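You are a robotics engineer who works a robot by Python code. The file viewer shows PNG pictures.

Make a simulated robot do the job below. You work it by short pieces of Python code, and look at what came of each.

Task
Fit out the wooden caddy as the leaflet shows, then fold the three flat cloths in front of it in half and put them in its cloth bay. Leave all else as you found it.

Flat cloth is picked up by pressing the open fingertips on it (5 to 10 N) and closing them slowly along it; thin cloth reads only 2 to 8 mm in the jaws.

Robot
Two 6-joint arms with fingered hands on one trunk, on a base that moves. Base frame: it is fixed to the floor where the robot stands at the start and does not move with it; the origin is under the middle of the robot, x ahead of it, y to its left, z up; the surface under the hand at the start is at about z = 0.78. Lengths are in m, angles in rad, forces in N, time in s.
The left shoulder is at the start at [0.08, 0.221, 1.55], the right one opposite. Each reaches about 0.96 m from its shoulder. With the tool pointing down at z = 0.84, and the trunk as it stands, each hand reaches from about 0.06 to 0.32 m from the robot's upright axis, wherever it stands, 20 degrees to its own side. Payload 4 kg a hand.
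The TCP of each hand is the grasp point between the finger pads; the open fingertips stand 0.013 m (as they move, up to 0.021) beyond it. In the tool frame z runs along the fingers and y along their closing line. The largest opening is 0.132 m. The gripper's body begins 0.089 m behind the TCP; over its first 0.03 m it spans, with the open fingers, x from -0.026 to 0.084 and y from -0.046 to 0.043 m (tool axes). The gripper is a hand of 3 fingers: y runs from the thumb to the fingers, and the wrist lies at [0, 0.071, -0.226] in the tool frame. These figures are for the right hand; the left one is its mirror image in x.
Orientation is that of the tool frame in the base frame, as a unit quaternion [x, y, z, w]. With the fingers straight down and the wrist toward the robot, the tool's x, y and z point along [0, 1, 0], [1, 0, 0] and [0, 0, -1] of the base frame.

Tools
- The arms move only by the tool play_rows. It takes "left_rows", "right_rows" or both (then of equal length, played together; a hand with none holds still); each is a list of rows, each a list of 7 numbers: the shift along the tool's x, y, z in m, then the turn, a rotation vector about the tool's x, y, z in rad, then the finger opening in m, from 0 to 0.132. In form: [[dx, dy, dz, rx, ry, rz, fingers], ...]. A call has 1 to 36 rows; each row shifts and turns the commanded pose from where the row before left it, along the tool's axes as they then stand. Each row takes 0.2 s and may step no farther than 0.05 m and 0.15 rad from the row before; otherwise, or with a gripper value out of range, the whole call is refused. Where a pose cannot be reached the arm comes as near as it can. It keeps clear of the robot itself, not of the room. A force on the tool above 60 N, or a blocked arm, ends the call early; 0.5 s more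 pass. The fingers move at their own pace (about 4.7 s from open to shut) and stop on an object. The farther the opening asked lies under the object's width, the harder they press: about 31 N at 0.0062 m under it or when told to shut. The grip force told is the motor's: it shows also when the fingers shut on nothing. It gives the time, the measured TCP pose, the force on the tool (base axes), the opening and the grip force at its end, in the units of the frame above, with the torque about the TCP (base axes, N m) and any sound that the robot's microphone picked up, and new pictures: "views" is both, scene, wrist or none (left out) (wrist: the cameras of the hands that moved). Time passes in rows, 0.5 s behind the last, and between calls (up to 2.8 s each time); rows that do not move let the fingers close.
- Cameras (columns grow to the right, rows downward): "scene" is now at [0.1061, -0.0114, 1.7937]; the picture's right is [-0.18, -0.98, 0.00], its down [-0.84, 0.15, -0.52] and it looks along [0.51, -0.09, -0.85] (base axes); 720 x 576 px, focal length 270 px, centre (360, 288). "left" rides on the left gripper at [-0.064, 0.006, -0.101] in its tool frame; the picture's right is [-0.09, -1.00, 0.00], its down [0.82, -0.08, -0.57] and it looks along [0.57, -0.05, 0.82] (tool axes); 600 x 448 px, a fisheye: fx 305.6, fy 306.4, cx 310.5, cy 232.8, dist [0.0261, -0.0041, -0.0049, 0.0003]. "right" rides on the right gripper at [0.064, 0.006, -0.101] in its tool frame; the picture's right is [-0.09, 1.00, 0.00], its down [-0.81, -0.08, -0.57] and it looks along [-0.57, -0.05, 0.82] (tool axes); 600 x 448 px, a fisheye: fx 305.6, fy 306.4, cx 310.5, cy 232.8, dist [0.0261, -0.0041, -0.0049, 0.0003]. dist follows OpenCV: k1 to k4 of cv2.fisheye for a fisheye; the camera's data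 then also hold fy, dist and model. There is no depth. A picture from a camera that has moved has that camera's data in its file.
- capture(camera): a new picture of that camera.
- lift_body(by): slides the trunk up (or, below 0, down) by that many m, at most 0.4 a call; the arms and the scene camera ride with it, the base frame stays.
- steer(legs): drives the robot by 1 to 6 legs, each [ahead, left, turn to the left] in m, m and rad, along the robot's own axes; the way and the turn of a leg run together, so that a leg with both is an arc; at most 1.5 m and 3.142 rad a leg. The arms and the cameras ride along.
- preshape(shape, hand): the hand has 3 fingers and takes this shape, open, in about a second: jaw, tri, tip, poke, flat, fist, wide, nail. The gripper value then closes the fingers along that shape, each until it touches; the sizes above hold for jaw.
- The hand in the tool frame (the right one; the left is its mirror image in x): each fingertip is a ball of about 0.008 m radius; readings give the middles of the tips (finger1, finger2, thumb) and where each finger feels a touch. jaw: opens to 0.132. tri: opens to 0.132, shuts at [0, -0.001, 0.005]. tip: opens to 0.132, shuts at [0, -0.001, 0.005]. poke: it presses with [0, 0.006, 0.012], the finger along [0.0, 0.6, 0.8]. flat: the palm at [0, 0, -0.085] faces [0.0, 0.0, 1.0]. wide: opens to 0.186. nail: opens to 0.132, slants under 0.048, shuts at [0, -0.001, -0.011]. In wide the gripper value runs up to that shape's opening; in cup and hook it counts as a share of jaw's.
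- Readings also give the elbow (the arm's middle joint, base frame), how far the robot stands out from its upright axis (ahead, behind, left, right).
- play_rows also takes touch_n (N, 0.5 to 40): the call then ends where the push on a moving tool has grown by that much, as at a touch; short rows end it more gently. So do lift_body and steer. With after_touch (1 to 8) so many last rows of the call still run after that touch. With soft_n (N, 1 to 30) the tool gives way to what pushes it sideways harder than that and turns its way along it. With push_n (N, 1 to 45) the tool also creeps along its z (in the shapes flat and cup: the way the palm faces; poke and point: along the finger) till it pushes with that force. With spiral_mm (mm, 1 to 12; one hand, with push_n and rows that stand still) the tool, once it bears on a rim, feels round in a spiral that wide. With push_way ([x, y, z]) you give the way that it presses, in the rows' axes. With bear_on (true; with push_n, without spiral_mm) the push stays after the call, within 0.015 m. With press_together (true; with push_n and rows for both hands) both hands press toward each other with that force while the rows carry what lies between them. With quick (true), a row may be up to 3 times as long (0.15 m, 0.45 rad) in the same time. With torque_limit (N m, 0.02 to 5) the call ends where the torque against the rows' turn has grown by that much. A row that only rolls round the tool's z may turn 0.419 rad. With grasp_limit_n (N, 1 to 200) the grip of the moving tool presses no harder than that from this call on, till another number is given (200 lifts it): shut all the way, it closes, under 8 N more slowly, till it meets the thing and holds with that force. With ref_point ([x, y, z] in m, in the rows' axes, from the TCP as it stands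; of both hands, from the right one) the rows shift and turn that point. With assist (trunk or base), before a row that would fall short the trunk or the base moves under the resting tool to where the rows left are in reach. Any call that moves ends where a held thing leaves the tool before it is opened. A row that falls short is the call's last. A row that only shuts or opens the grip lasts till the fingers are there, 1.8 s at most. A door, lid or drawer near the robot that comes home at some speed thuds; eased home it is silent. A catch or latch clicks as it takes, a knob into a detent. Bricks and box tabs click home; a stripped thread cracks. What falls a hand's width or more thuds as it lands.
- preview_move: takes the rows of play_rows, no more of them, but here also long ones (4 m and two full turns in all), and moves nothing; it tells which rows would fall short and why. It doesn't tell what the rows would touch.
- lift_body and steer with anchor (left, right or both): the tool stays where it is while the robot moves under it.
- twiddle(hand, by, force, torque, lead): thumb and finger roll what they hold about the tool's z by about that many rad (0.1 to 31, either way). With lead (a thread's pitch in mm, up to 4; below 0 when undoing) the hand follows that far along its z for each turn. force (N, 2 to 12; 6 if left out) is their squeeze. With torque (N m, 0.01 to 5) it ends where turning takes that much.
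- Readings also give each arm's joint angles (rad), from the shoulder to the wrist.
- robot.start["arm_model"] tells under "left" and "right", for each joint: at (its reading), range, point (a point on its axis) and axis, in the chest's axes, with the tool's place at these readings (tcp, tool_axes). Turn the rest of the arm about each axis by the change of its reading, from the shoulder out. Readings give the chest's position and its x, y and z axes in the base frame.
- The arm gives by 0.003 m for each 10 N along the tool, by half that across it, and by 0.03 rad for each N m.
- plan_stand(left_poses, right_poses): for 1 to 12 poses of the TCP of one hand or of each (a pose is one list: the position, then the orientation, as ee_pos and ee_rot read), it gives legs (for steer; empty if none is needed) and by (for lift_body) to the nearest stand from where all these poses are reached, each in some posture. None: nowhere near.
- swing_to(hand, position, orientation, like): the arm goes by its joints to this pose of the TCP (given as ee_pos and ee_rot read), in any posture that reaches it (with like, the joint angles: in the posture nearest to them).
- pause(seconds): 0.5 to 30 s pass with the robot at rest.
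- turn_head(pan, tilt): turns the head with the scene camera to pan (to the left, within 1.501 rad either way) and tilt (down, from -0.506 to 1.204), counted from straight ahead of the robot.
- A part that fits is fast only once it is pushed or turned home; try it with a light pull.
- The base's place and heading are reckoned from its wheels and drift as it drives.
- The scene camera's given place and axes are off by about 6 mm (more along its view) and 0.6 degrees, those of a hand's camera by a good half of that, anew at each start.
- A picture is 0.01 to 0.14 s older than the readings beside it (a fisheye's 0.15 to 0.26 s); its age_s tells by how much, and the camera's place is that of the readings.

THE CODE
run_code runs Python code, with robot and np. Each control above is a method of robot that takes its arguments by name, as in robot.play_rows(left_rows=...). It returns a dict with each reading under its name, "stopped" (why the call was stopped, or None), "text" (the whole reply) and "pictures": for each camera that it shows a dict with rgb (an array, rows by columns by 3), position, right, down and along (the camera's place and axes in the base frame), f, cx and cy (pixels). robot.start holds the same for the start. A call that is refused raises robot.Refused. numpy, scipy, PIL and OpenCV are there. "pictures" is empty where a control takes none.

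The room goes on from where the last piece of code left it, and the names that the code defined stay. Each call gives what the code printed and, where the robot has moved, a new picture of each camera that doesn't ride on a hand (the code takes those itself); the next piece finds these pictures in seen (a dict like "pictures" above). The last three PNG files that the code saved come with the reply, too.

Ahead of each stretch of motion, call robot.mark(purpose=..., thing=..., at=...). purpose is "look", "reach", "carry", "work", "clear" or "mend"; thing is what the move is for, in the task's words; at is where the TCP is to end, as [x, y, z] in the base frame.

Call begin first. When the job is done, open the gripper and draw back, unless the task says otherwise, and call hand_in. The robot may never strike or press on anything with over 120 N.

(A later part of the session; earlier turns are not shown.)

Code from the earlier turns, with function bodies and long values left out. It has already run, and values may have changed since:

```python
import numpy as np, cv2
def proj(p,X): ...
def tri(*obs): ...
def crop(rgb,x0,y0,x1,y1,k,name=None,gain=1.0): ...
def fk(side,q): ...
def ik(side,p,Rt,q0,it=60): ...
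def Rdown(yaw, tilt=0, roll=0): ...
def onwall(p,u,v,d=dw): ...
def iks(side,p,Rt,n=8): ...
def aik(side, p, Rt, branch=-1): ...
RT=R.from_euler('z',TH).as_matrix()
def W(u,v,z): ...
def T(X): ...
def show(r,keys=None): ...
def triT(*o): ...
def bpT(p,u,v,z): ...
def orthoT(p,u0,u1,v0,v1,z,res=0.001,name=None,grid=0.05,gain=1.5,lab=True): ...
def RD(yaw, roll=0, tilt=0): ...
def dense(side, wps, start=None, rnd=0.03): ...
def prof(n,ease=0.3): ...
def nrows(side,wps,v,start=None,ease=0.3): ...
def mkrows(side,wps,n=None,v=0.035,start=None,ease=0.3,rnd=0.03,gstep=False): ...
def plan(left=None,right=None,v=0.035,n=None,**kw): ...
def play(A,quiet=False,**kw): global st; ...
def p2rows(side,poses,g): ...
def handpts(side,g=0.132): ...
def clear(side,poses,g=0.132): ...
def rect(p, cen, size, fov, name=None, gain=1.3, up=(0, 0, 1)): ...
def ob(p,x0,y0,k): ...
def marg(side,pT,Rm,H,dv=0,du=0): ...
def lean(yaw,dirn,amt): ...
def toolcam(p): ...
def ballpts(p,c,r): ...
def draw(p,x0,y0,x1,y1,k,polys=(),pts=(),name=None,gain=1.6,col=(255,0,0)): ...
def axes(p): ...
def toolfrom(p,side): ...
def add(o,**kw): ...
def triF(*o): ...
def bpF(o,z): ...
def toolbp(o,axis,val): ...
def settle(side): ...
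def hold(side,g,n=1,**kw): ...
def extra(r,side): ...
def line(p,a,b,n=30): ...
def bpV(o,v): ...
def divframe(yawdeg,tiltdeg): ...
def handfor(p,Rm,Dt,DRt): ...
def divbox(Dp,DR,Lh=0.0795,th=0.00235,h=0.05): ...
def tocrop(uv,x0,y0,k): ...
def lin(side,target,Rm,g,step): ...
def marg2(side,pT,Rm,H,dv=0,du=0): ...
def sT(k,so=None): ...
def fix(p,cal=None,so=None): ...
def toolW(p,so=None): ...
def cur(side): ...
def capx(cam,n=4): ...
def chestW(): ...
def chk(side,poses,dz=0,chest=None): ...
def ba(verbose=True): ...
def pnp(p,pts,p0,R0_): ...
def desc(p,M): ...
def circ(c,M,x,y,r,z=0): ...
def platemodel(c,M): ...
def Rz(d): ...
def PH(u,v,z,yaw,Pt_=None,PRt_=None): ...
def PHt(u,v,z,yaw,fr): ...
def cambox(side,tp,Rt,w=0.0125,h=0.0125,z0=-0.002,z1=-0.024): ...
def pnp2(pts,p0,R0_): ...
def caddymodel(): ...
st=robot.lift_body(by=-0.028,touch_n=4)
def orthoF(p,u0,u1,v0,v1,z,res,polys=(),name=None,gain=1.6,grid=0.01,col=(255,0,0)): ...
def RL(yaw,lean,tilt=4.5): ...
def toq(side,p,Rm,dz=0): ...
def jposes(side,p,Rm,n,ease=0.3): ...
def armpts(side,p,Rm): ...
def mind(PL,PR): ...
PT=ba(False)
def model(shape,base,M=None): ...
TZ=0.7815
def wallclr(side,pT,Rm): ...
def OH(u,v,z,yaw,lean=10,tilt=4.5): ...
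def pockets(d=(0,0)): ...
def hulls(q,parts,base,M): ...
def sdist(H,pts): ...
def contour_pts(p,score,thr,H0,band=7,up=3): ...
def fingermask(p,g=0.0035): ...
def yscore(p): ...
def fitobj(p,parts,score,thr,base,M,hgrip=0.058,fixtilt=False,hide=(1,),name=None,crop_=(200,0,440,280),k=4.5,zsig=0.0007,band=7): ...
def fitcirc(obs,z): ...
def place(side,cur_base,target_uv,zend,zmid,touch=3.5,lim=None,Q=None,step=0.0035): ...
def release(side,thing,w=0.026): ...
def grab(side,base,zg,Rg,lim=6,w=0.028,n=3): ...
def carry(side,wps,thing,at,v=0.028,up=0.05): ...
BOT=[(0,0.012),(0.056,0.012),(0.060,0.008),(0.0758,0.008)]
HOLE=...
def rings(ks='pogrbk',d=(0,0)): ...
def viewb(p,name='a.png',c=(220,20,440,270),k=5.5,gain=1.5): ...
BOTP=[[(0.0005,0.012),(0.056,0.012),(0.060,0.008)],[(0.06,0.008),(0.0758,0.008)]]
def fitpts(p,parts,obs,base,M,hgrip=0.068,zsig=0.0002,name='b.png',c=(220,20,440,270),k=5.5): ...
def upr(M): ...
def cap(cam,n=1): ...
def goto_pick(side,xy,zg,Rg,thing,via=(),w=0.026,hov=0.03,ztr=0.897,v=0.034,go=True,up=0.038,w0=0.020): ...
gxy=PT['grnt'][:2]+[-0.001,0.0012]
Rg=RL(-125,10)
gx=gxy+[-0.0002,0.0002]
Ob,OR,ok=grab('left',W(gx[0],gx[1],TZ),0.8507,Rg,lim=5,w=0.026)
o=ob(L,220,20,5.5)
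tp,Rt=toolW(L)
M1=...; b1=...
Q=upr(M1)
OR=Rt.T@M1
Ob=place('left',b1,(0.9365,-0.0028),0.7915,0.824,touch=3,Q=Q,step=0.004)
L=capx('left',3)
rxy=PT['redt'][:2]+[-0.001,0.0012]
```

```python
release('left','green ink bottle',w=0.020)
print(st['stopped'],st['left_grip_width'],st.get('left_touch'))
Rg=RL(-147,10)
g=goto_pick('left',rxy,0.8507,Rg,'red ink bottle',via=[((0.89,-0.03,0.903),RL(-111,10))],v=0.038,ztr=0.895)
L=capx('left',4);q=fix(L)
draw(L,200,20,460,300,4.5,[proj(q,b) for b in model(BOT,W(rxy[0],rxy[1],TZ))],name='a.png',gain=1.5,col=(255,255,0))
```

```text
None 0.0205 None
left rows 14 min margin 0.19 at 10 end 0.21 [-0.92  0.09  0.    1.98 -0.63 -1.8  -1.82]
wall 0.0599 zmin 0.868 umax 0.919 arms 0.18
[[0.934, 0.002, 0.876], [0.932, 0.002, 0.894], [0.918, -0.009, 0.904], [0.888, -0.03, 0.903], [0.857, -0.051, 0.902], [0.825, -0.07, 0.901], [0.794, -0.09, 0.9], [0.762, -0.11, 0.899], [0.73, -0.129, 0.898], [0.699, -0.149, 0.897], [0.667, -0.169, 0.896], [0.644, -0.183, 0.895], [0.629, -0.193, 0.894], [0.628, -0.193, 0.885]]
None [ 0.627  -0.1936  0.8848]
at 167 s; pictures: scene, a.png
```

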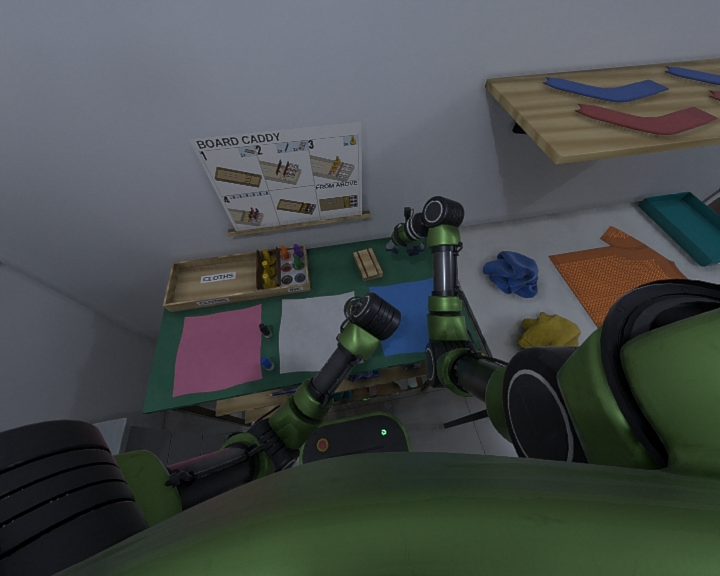

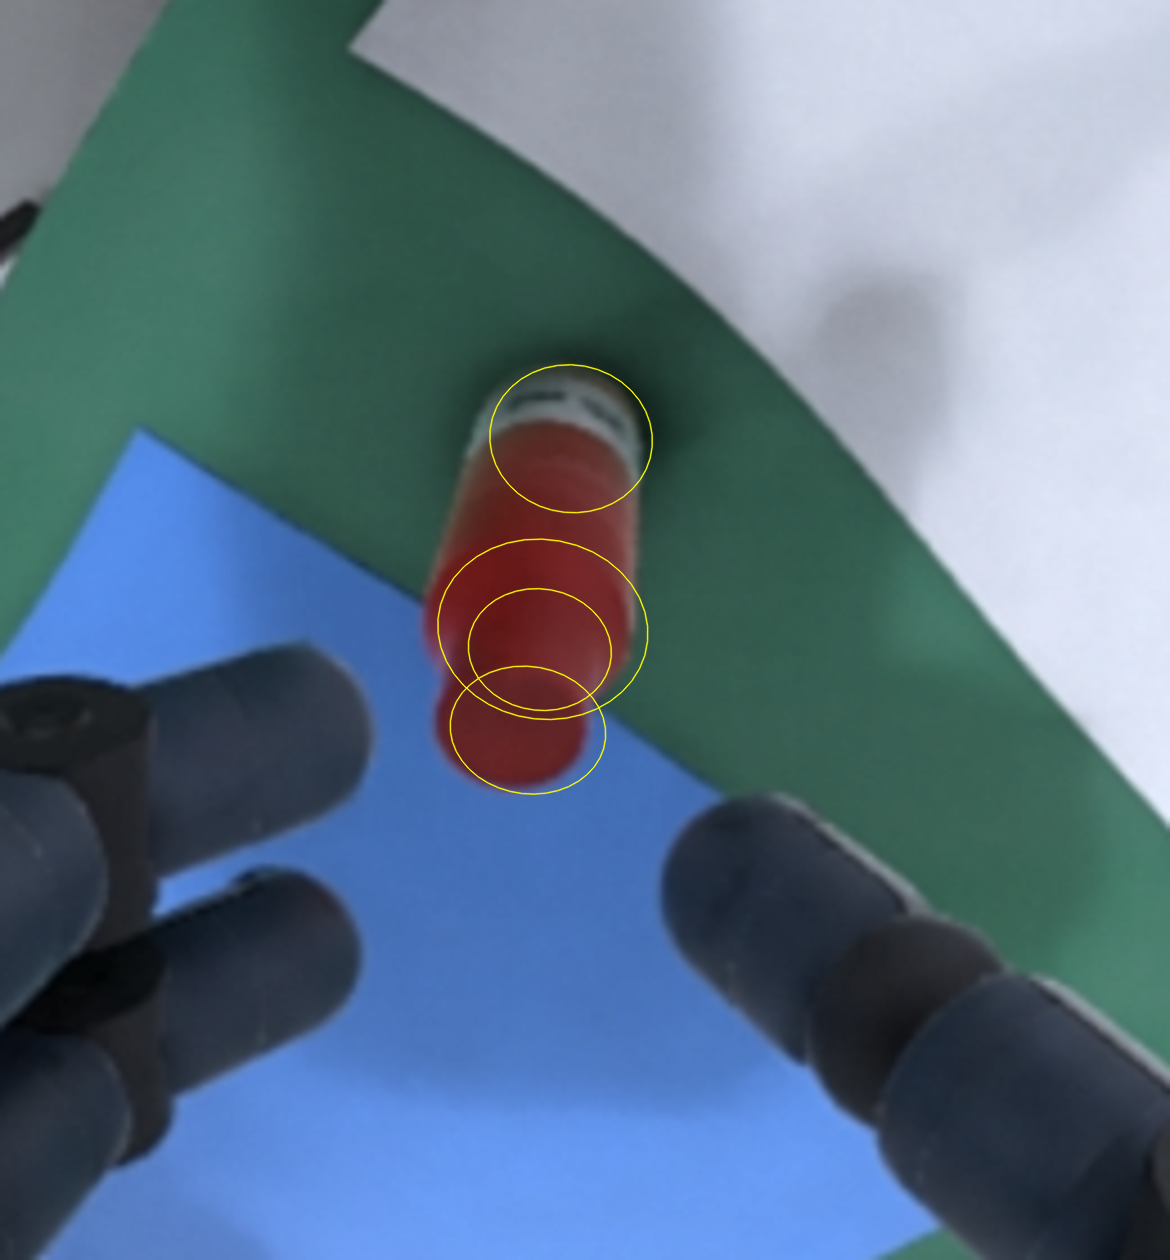

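```python
o=ob(L,200,20,4.5)
b0,M0=fitpts(L,BOTP,[o(435,720),o(455,765),o(513,786),o(568,767),o(589,720),o(424,615),o(633,620),o(452,505),o(641,470),o(560,367),o(478,412)],W(rxy[0],rxy[1],TZ),RT,c=(200,20,460,300),k=4.5,name='c.png')
cc=T(b0+M0[:,2]*0.05);print(cc)
assert np.linalg.norm(cc[:2]-rxy)<0.004
Ob,OR,ok=grab('left',W(cc[0],cc[1],TZ),0.8507,Rg,lim=5,w=0.026)
print(ok)
if ok:
    hx,hy=HOLE['r']
    carry('left',[OH(0.80,-0.02,0.84,-125),OH(0.875,0.038,0.843,-112),OH(0.915,0.041,0.839,-108),OH(hx-0.003,hy,0.829,-108)],'red ink bottle',OH(hx,hy,0.793,-108)[0],up=0.025,v=0.03)
    L=capx('left',6);viewb(L,gain=1.6)
```

```text
base [ 0.6258 -0.1976  0.7815] axis lean deg [-0.3  0.8] [ 0.3 -0.3  0.   0.3  0.2  0.4 -0.1 -0.2 -0.7  0.3 -0.7]
[ 0.62552251 -0.19696014  0.83150239]
left rows 3 min margin 0.23 at 0 end 0.28 [-0.92  0.06  0.    1.92 -0.62 -1.73 -1.76]
grip 0.0068 3.3 [[-0.0073, 0.0077, 0.0141], [0.0068, 0.0076, 0.005], [0.0008, -0.007, 0.0049]] [[-0.0119, 0.0091, 0.0045], [0.0123, 0.0127, 0.0064], [-0.0002, -0.0131, 0.0038]]
True
left rows 19 min margin 0.22 at 2 end 0.36 [-0.21  0.56  0.    1.35 -0.6  -1.65 -1.74]
wall 0.0612
[[0.626, -0.197, 0.788], [0.626, -0.196, 0.8], [0.633, -0.189, 0.808], [0.649, -0.174, 0.811], [0.667, -0.154, 0.815], [0.688, -0.134, 0.818], [0.708, -0.114, 0.822], [0.728, -0.093, 0.826], [0.748, -0.073, 0.83], [0.768, -0.052, 0.834], [0.789, -0.032, 0.838], [0.81, -0.012, 0.84], [0.833, 0.006, 0.841], [0.856, 0.023, 0.842], [0.879, 0.036, 0.842], [0.901, 0.04, 0.84], [0.917, 0.041, 0.837], [0.928, 0.041, 0.832], [0.934, 0.041, 0.829]]
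None [[-0.006, 0.0058, 0.0118], [0.007, 0.0076, 0.005], [0.0007, -0.0052, 0.005]] [[-0.0113, 0.0079, 0.0053], [0.0123, 0.0127, 0.0064], [-0.0002, -0.0131, 0.0038]]
at 174 s; pictures: scene, c.png, a.png
```

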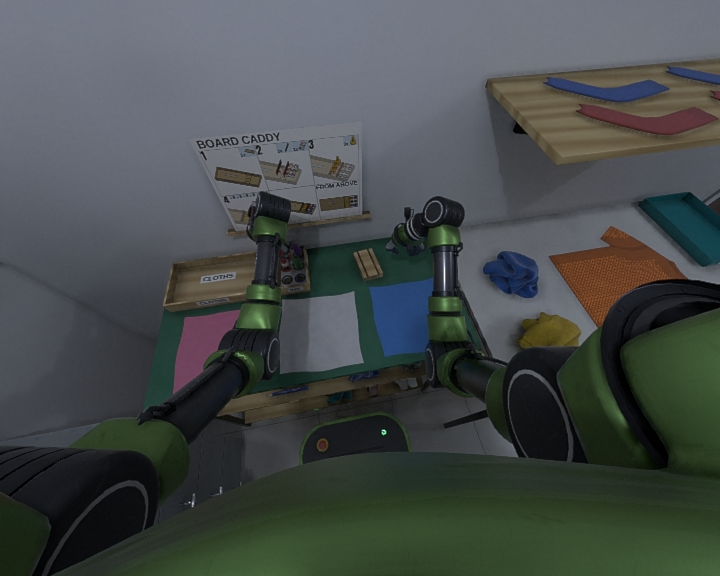

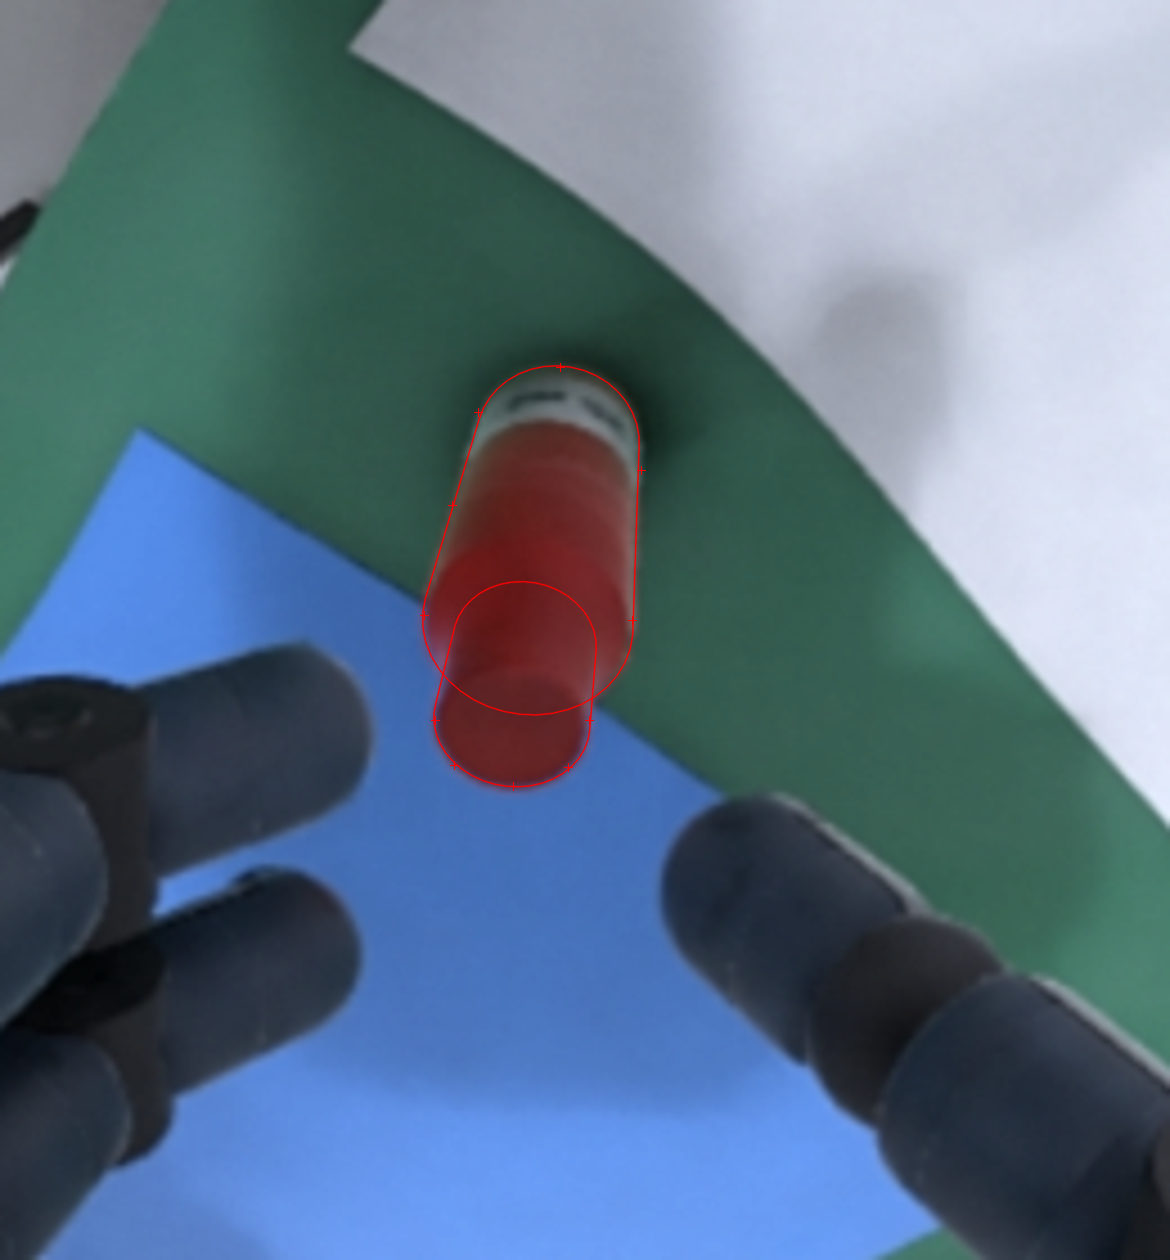

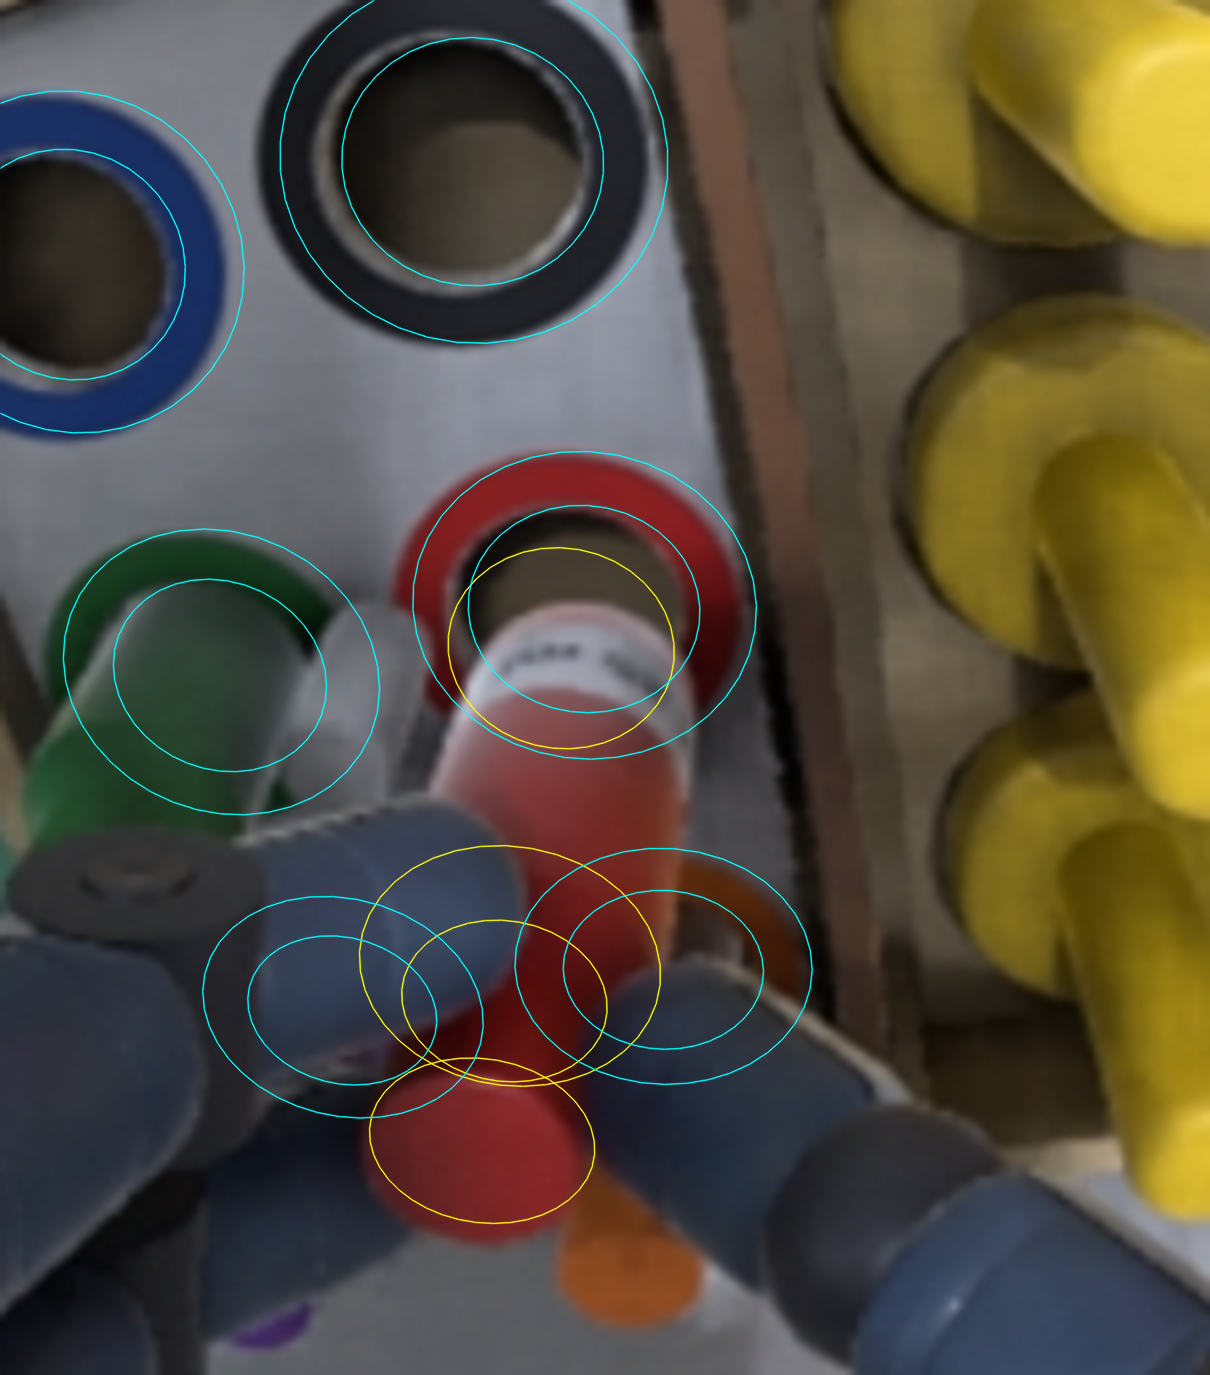

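```python
o=ob(L,220,20,5.5);tp,Rt=toolW(L)
b1,M1=fitpts(L,BOTP,[o(580,602),o(522,616),o(640,617),o(480,665),o(682,665),o(452,730),o(430,785),o(694,730),o(686,820),o(675,930),o(362,1145),o(398,1210),o(485,1245),o(548,1228)],tp+Rt@Ob,Rt@OR)
print(fitcirc([o(565,452),o(480,470),o(415,530),o(394,595),o(650,470),o(715,530),o(743,610),o(728,685),o(432,705)],0.818))
print(fitcirc([o(455,349),o(340,315),o(278,250),o(256,160),o(290,50),o(570,310),o(630,240),o(649,160),o(620,55)],0.818))
```

```text
base [0.9418 0.0409 0.8304] axis lean deg [-4.  -1.8] [ 0.1 -0.  -0.1  0.2  0.5 -0.4 -0.6 -0.1 -0.5 -0.8 -0.3  0.1 -0.3  0.1]
(array([0.9371, 0.0394]), np.float64(0.0198), array([ 0.    ,  0.0001, -0.0001, -0.0001,  0.0003, -0.0002, -0.0002,
        0.0002,  0.0001]))
(array([0.8846, 0.0389]), np.float64(0.0198), array([ 0.0002,  0.0002,  0.0001, -0.0002, -0.0002, -0.0002, -0.0002,
       -0.0001,  0.0004]))
at 174 s; pictures: b.png
```

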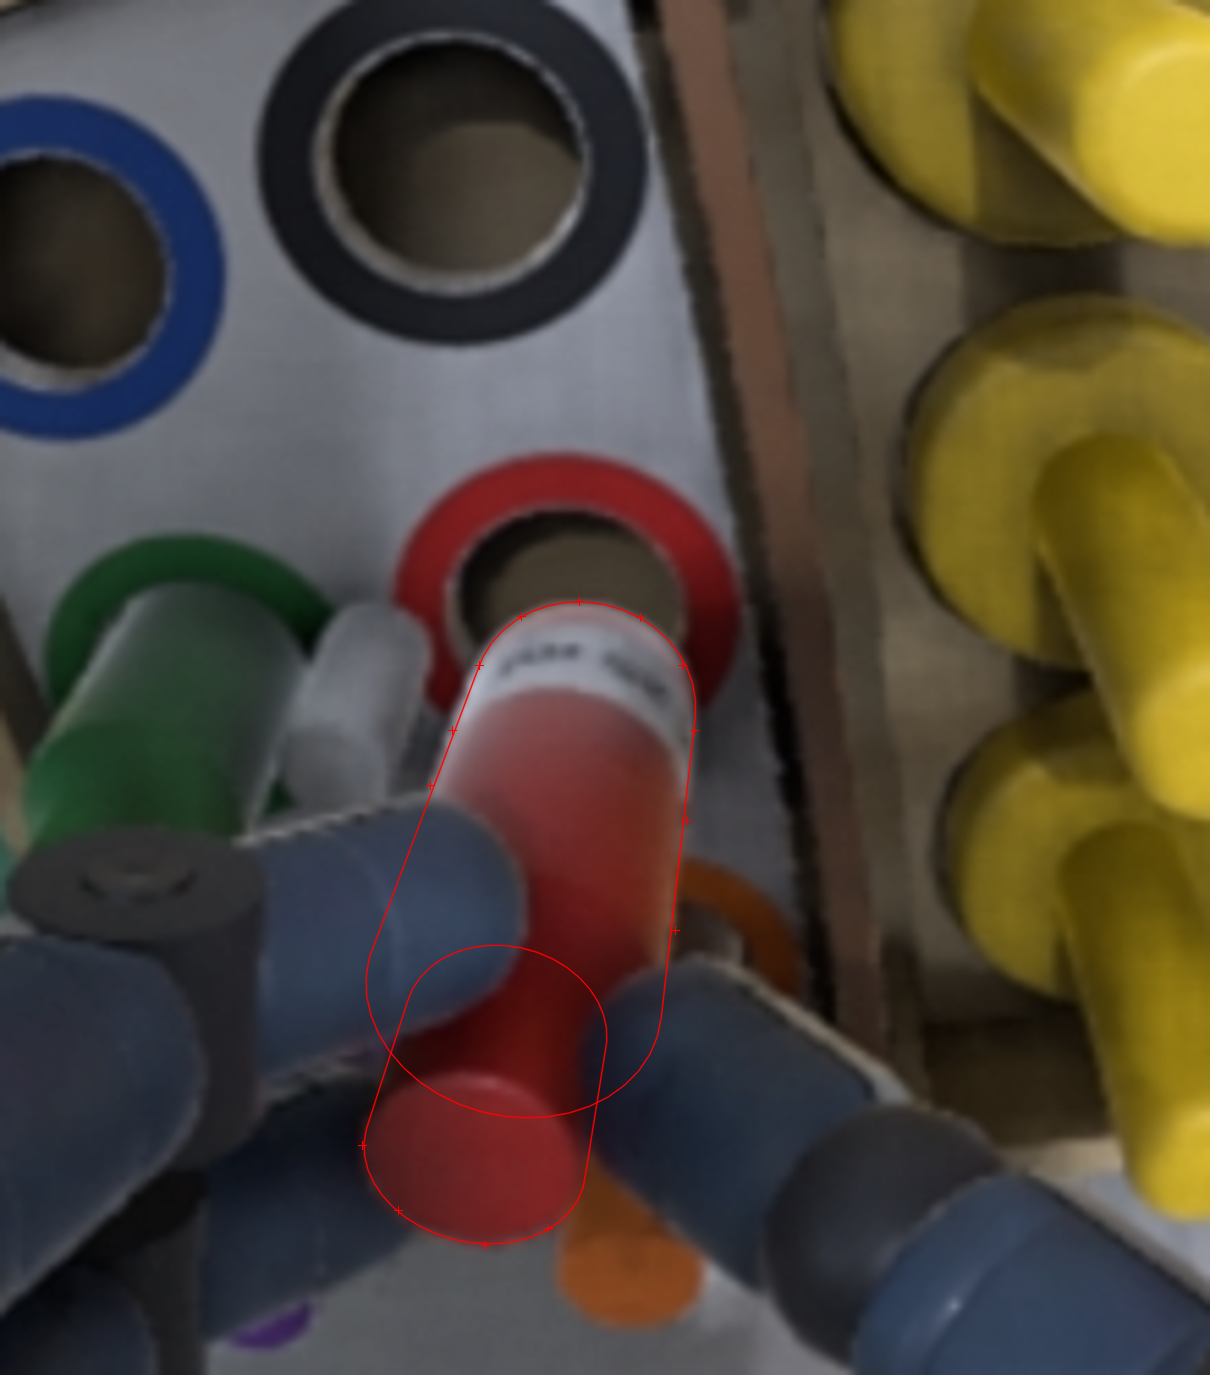

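```python
HOLE.update(g=(0.9368,-0.0042),r=(0.9368,0.0398),b=(0.8847,-0.0042),k=(0.8847,0.0396),o=(0.9887,0.0400),p=(0.9887,-0.004))
Q=upr(M1);OR=Rt.T@M1
Ob=place('left',b1,(0.9368,0.0396),0.7915,0.824,touch=3,Q=Q,step=0.004)
L=capx('left',3);viewb(L,gain=1.6)
bxy=PT['blut'][:2]+[-0.001,0.001]
for lean in (10,5,0):
  print(lean,[(yaw,[float(marg2('left',(bxy[0],bxy[1],z),RL(yaw,lean),1.349,dv=-0.098-0.049,du=0.02)[1].round(2)) for z in (0.85,0.88,0.90)]) for yaw in (-110,-115,-120,-125,-130,-135,-140)])
print(marg2('left',(bxy[0],bxy[1],0.885),RL(-120,10),1.349,dv=-0.098-0.049,du=0.02))
```

```text
stopped in row 12 (left hand): the force on the tool changed by as much as was asked; the commanded pose now lies on the row's line, as far along as the tool got [0.3, -0.5, 1.3] [[-0.0059, 0.0058, 0.0118], [0.0073, 0.0084, 0.0048], [0.0007, -0.0059, 0.0046]] base now [0.9376 0.0395 0.7932]
10 [(-110, [0.26, 0.19, 0.14]), (-115, [0.25, 0.18, 0.13]), (-120, [0.24, 0.17, 0.13]), (-125, [0.23, 0.16, 0.12]), (-130, [0.23, 0.16, 0.11]), (-135, [0.23, 0.15, 0.11]), (-140, [0.22, 0.15, 0.11])]
5 [(-110, [0.24, 0.16, 0.11]), (-115, [0.28, 0.21, 0.16]), (-120, [0.27, 0.21, 0.16]), (-125, [0.27, 0.2, 0.15]), (-130, [0.26, 0.19, 0.15]), (-135, [0.25, 0.18, 0.14]), (-140, [0.25, 0.18, 0.13])]
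0 [(-110, [0.17, 0.09, 0.04]), (-115, [0.22, 0.14, 0.08]), (-120, [0.27, 0.19, 0.13]), (-125, [0.3, 0.23, 0.18]), (-130, [0.29, 0.23, 0.18]), (-135, [0.29, 0.22, 0.18]), (-140, [0.28, 0.21, 0.17])]
(array([-0.1804208 , -0.34643728,  0.        ,  2.40712963, -0.53287418,
       -1.66476993, -2.00372785]), np.float64(0.1585003685964108))
at 177 s; pictures: scene, a.png
```

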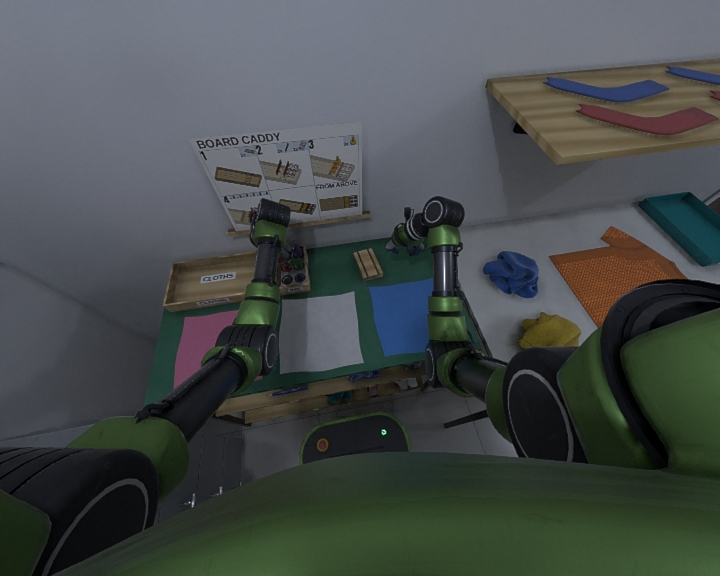

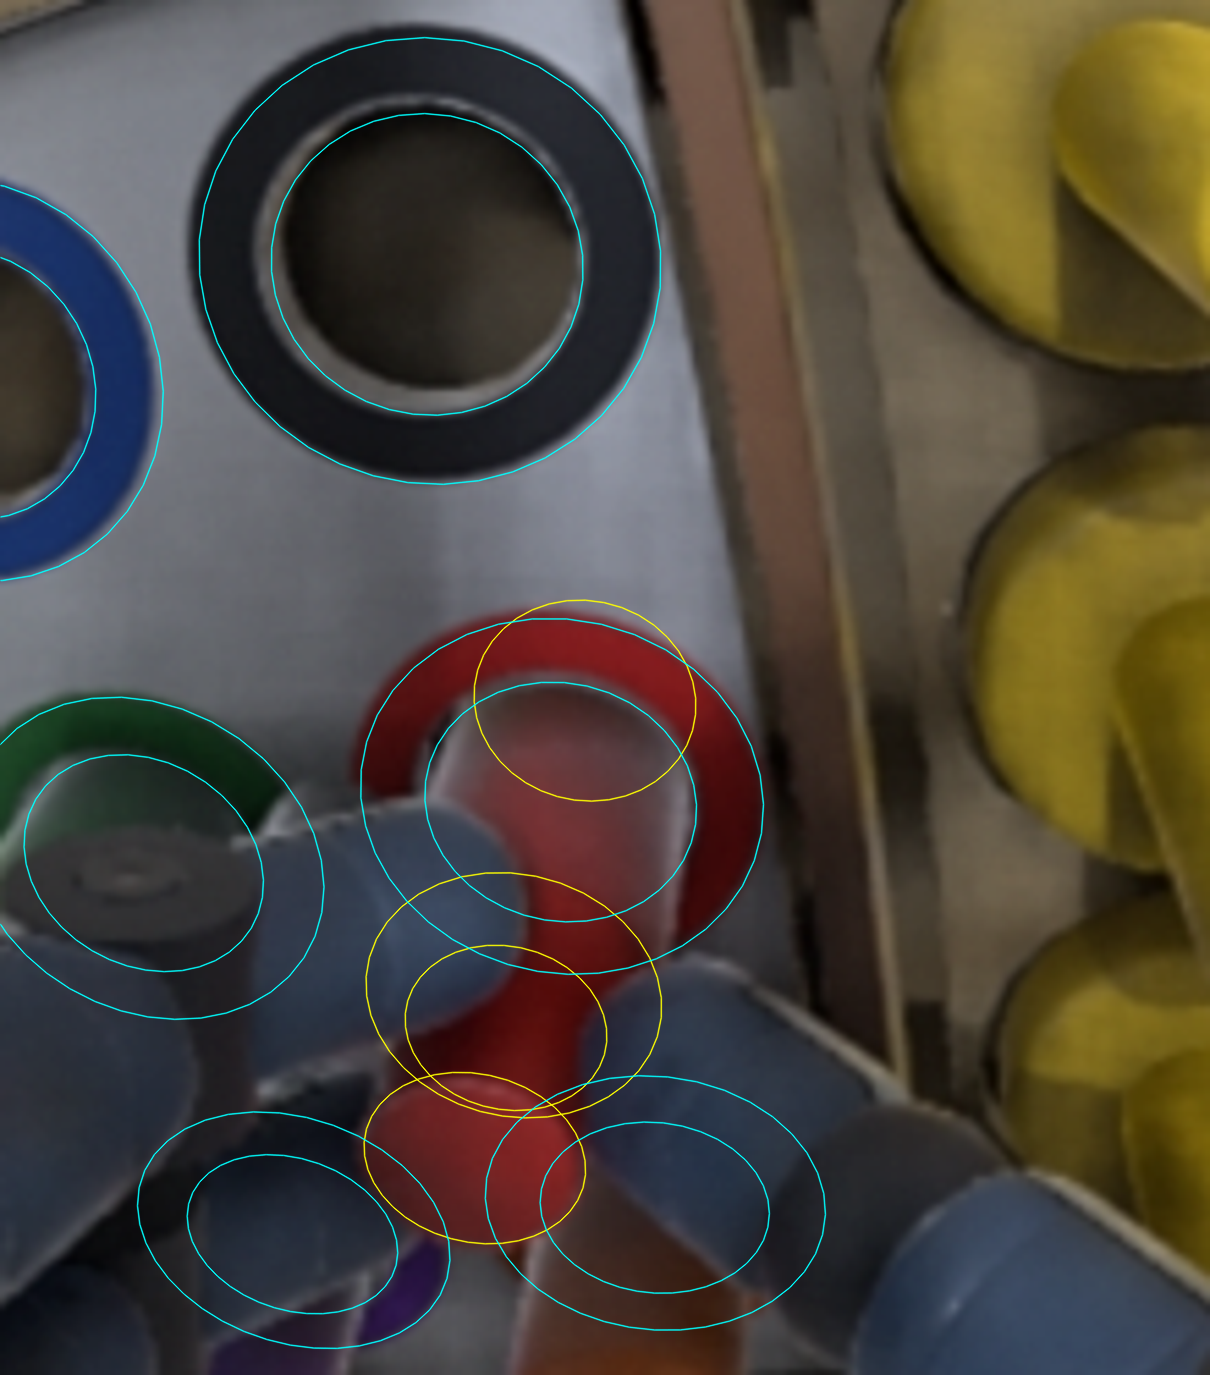

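```python
Rg=RL(-112,8)
def OH(u,v,z,yaw,lean=None,tilt=4.5):
    M=RL(yaw,LEAN if lean is None else lean,tilt);return W(u,v,z)-M@Ob,M
LEAN=8
tp,Rt=cur('left')
A,PP=plan(left=[(tp+[0,0,0.038],Rt,0.02),(W(bxy[0],bxy[1],0.893),Rg,0.026),(W(bxy[0],bxy[1],0.855),Rg,0.026)],v=0.036)
print(robot.preview_move(**A)['text'])
```

```text
left rows 15 min margin 0.16 at 8 end 0.24 [-0.22 -0.35  0.    2.32 -0.6  -1.7  -1.85]
every row is in reach
left fingertips at the last pose, as now bent (base frame): [[0.579, 0.153, 0.849], [0.601, 0.142, 0.852], [0.596, 0.17, 0.85]]
at 177 s; pictures: scene
```

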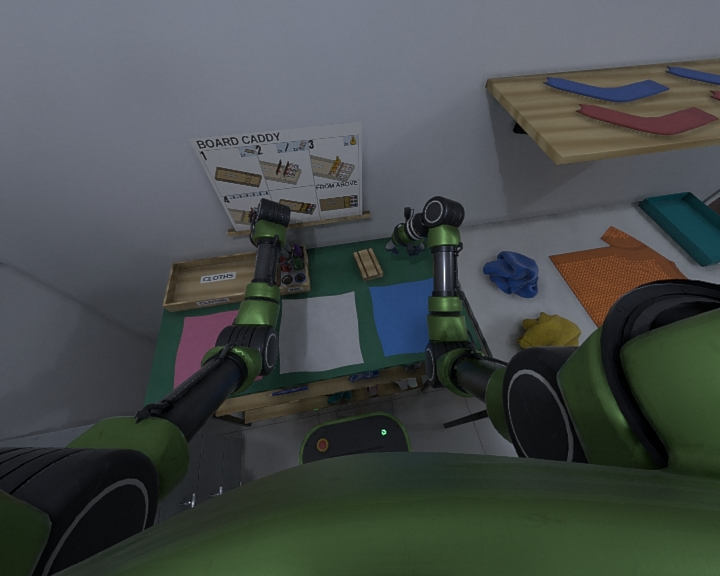

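```python
release('left','red ink bottle',w=0.020)
print(st['stopped'],st['left_grip_width'],st.get('left_touch'))
g=goto_pick('left',bxy,0.8507,Rg,'blue ink bottle',via=[((0.88,0.05,0.902),RL(-109,10))],v=0.038,ztr=0.895)
L=capx('left',4);q=fix(L)
draw(L,200,20,460,300,4.5,[proj(q,b) for b in model(BOT,W(bxy[0],bxy[1],TZ))],name='a.png',gain=1.5,col=(255,255,0))
```

```text
None 0.02 None
left rows 13 min margin 0.15 at 11 end 0.17 [-0.2  -0.32  0.    2.39 -0.6  -1.77 -1.91]
wall 0.0575 zmin 0.868 umax 0.902 arms 0.37
[[0.933, 0.043, 0.877], [0.93, 0.044, 0.895], [0.91, 0.046, 0.903], [0.873, 0.052, 0.902], [0.836, 0.06, 0.901], [0.799, 0.068, 0.9], [0.762, 0.076, 0.899], [0.726, 0.083, 0.898], [0.689, 0.091, 0.897], [0.652, 0.099, 0.896], [0.623, 0.106, 0.896], [0.605, 0.11, 0.894], [0.603, 0.11, 0.885]]
None [0.6027 0.11   0.8862]
at 182 s; pictures: scene, a.png
```

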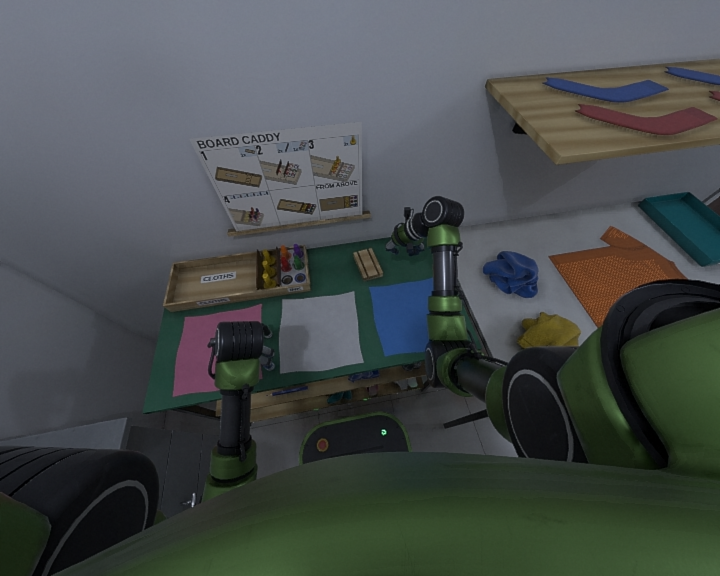

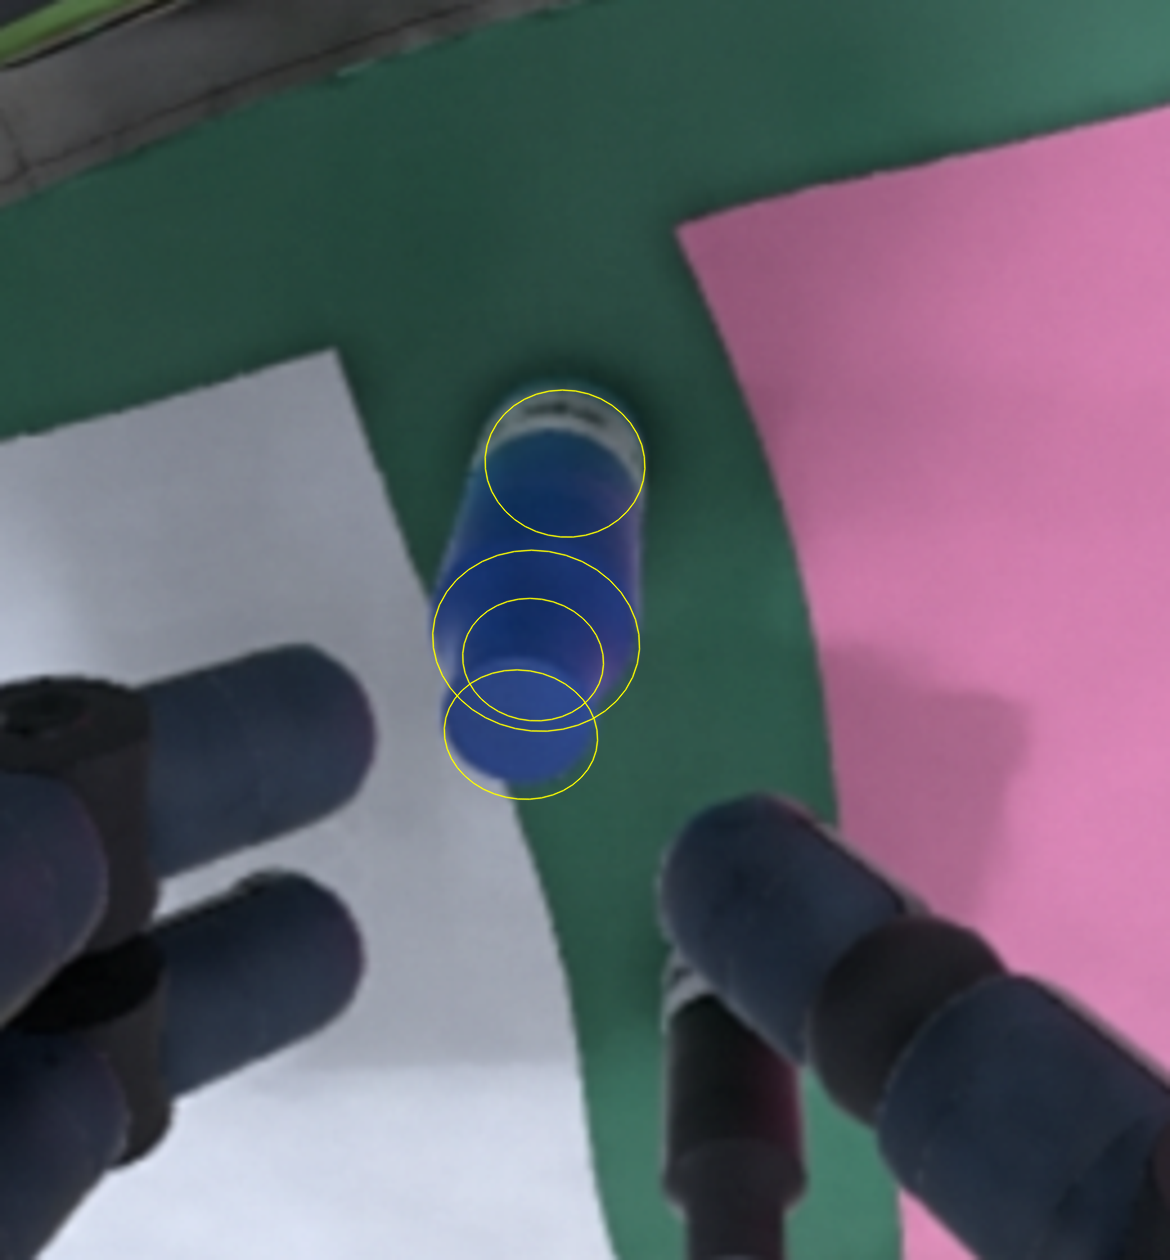

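```python
L_blue=L
o=ob(L,200,20,4.5)
b0,M0=fitpts(L,BOTP,[o(441,715),o(462,760),o(520,782),o(575,762),o(595,715),o(430,615),o(640,625),o(456,515),o(646,490),o(563,380),o(482,430)],W(bxy[0],bxy[1],TZ),RT,c=(200,20,460,300),k=4.5,name='c.png')
cc=T(b0+M0[:,2]*0.06);print(cc)
assert np.linalg.norm(cc[:2]-bxy)<0.004
Ob,OR,ok=grab('left',W(cc[0],cc[1],TZ),0.8507,Rg,lim=5,w=0.026)
print(ok)
if ok:
    hx,hy=HOLE['b']
    carry('left',[OH(0.69,0.05,0.825,-111),OH(0.82,0.008,0.842,-108),OH(0.868,-0.003,0.839,-107),OH(hx-0.003,hy,0.829,-107)],'blue ink bottle',OH(hx,hy,0.793,-107)[0],up=0.024,v=0.03)
    L=capx('left',6);viewb(L,gain=1.6)
```

```text
base [0.6026 0.1073 0.7815] axis lean deg [-0.2  0.1] [ 0.  -0.2 -0.   0.2  0.2  0.1 -0.5 -0.5 -0.9  0.4 -0.7]
[0.6024126  0.10741369 0.84152686]
left rows 3 min margin 0.19 at 0 end 0.24 [-0.21 -0.36  0.    2.33 -0.59 -1.69 -1.85]
grip 0.0064 3.9 [[-0.0068, 0.0076, 0.014], [0.0063, 0.009, 0.0043], [0.0018, -0.0046, 0.0048]] [[-0.0121, 0.0088, 0.0042], [0.0119, 0.0137, 0.0054], [-0.0003, -0.0127, 0.0037]]
True
left rows 15 min margin 0.1 at 7 end 0.22 [-0.31  0.48  0.    1.48 -0.64 -1.78 -1.7 ]
wall 0.1116
[[0.602, 0.107, 0.789], [0.604, 0.106, 0.801], [0.617, 0.098, 0.809], [0.638, 0.084, 0.813], [0.662, 0.069, 0.819], [0.686, 0.054, 0.824], [0.711, 0.043, 0.828], [0.738, 0.034, 0.831], [0.765, 0.026, 0.835], [0.792, 0.017, 0.838], [0.819, 0.009, 0.841], [0.844, 0.002, 0.84], [0.864, -0.002, 0.839], [0.876, -0.004, 0.833], [0.882, -0.004, 0.829]]
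None [[-0.0058, 0.0062, 0.0086], [0.0073, 0.0098, 0.0042], [0.0022, -0.0047, 0.0048]] [[-0.0121, 0.0088, 0.0042], [0.0119, 0.0146, 0.0055], [-0.0007, -0.0118, 0.0042]]
at 189 s; pictures: scene, c.png, a.png
```

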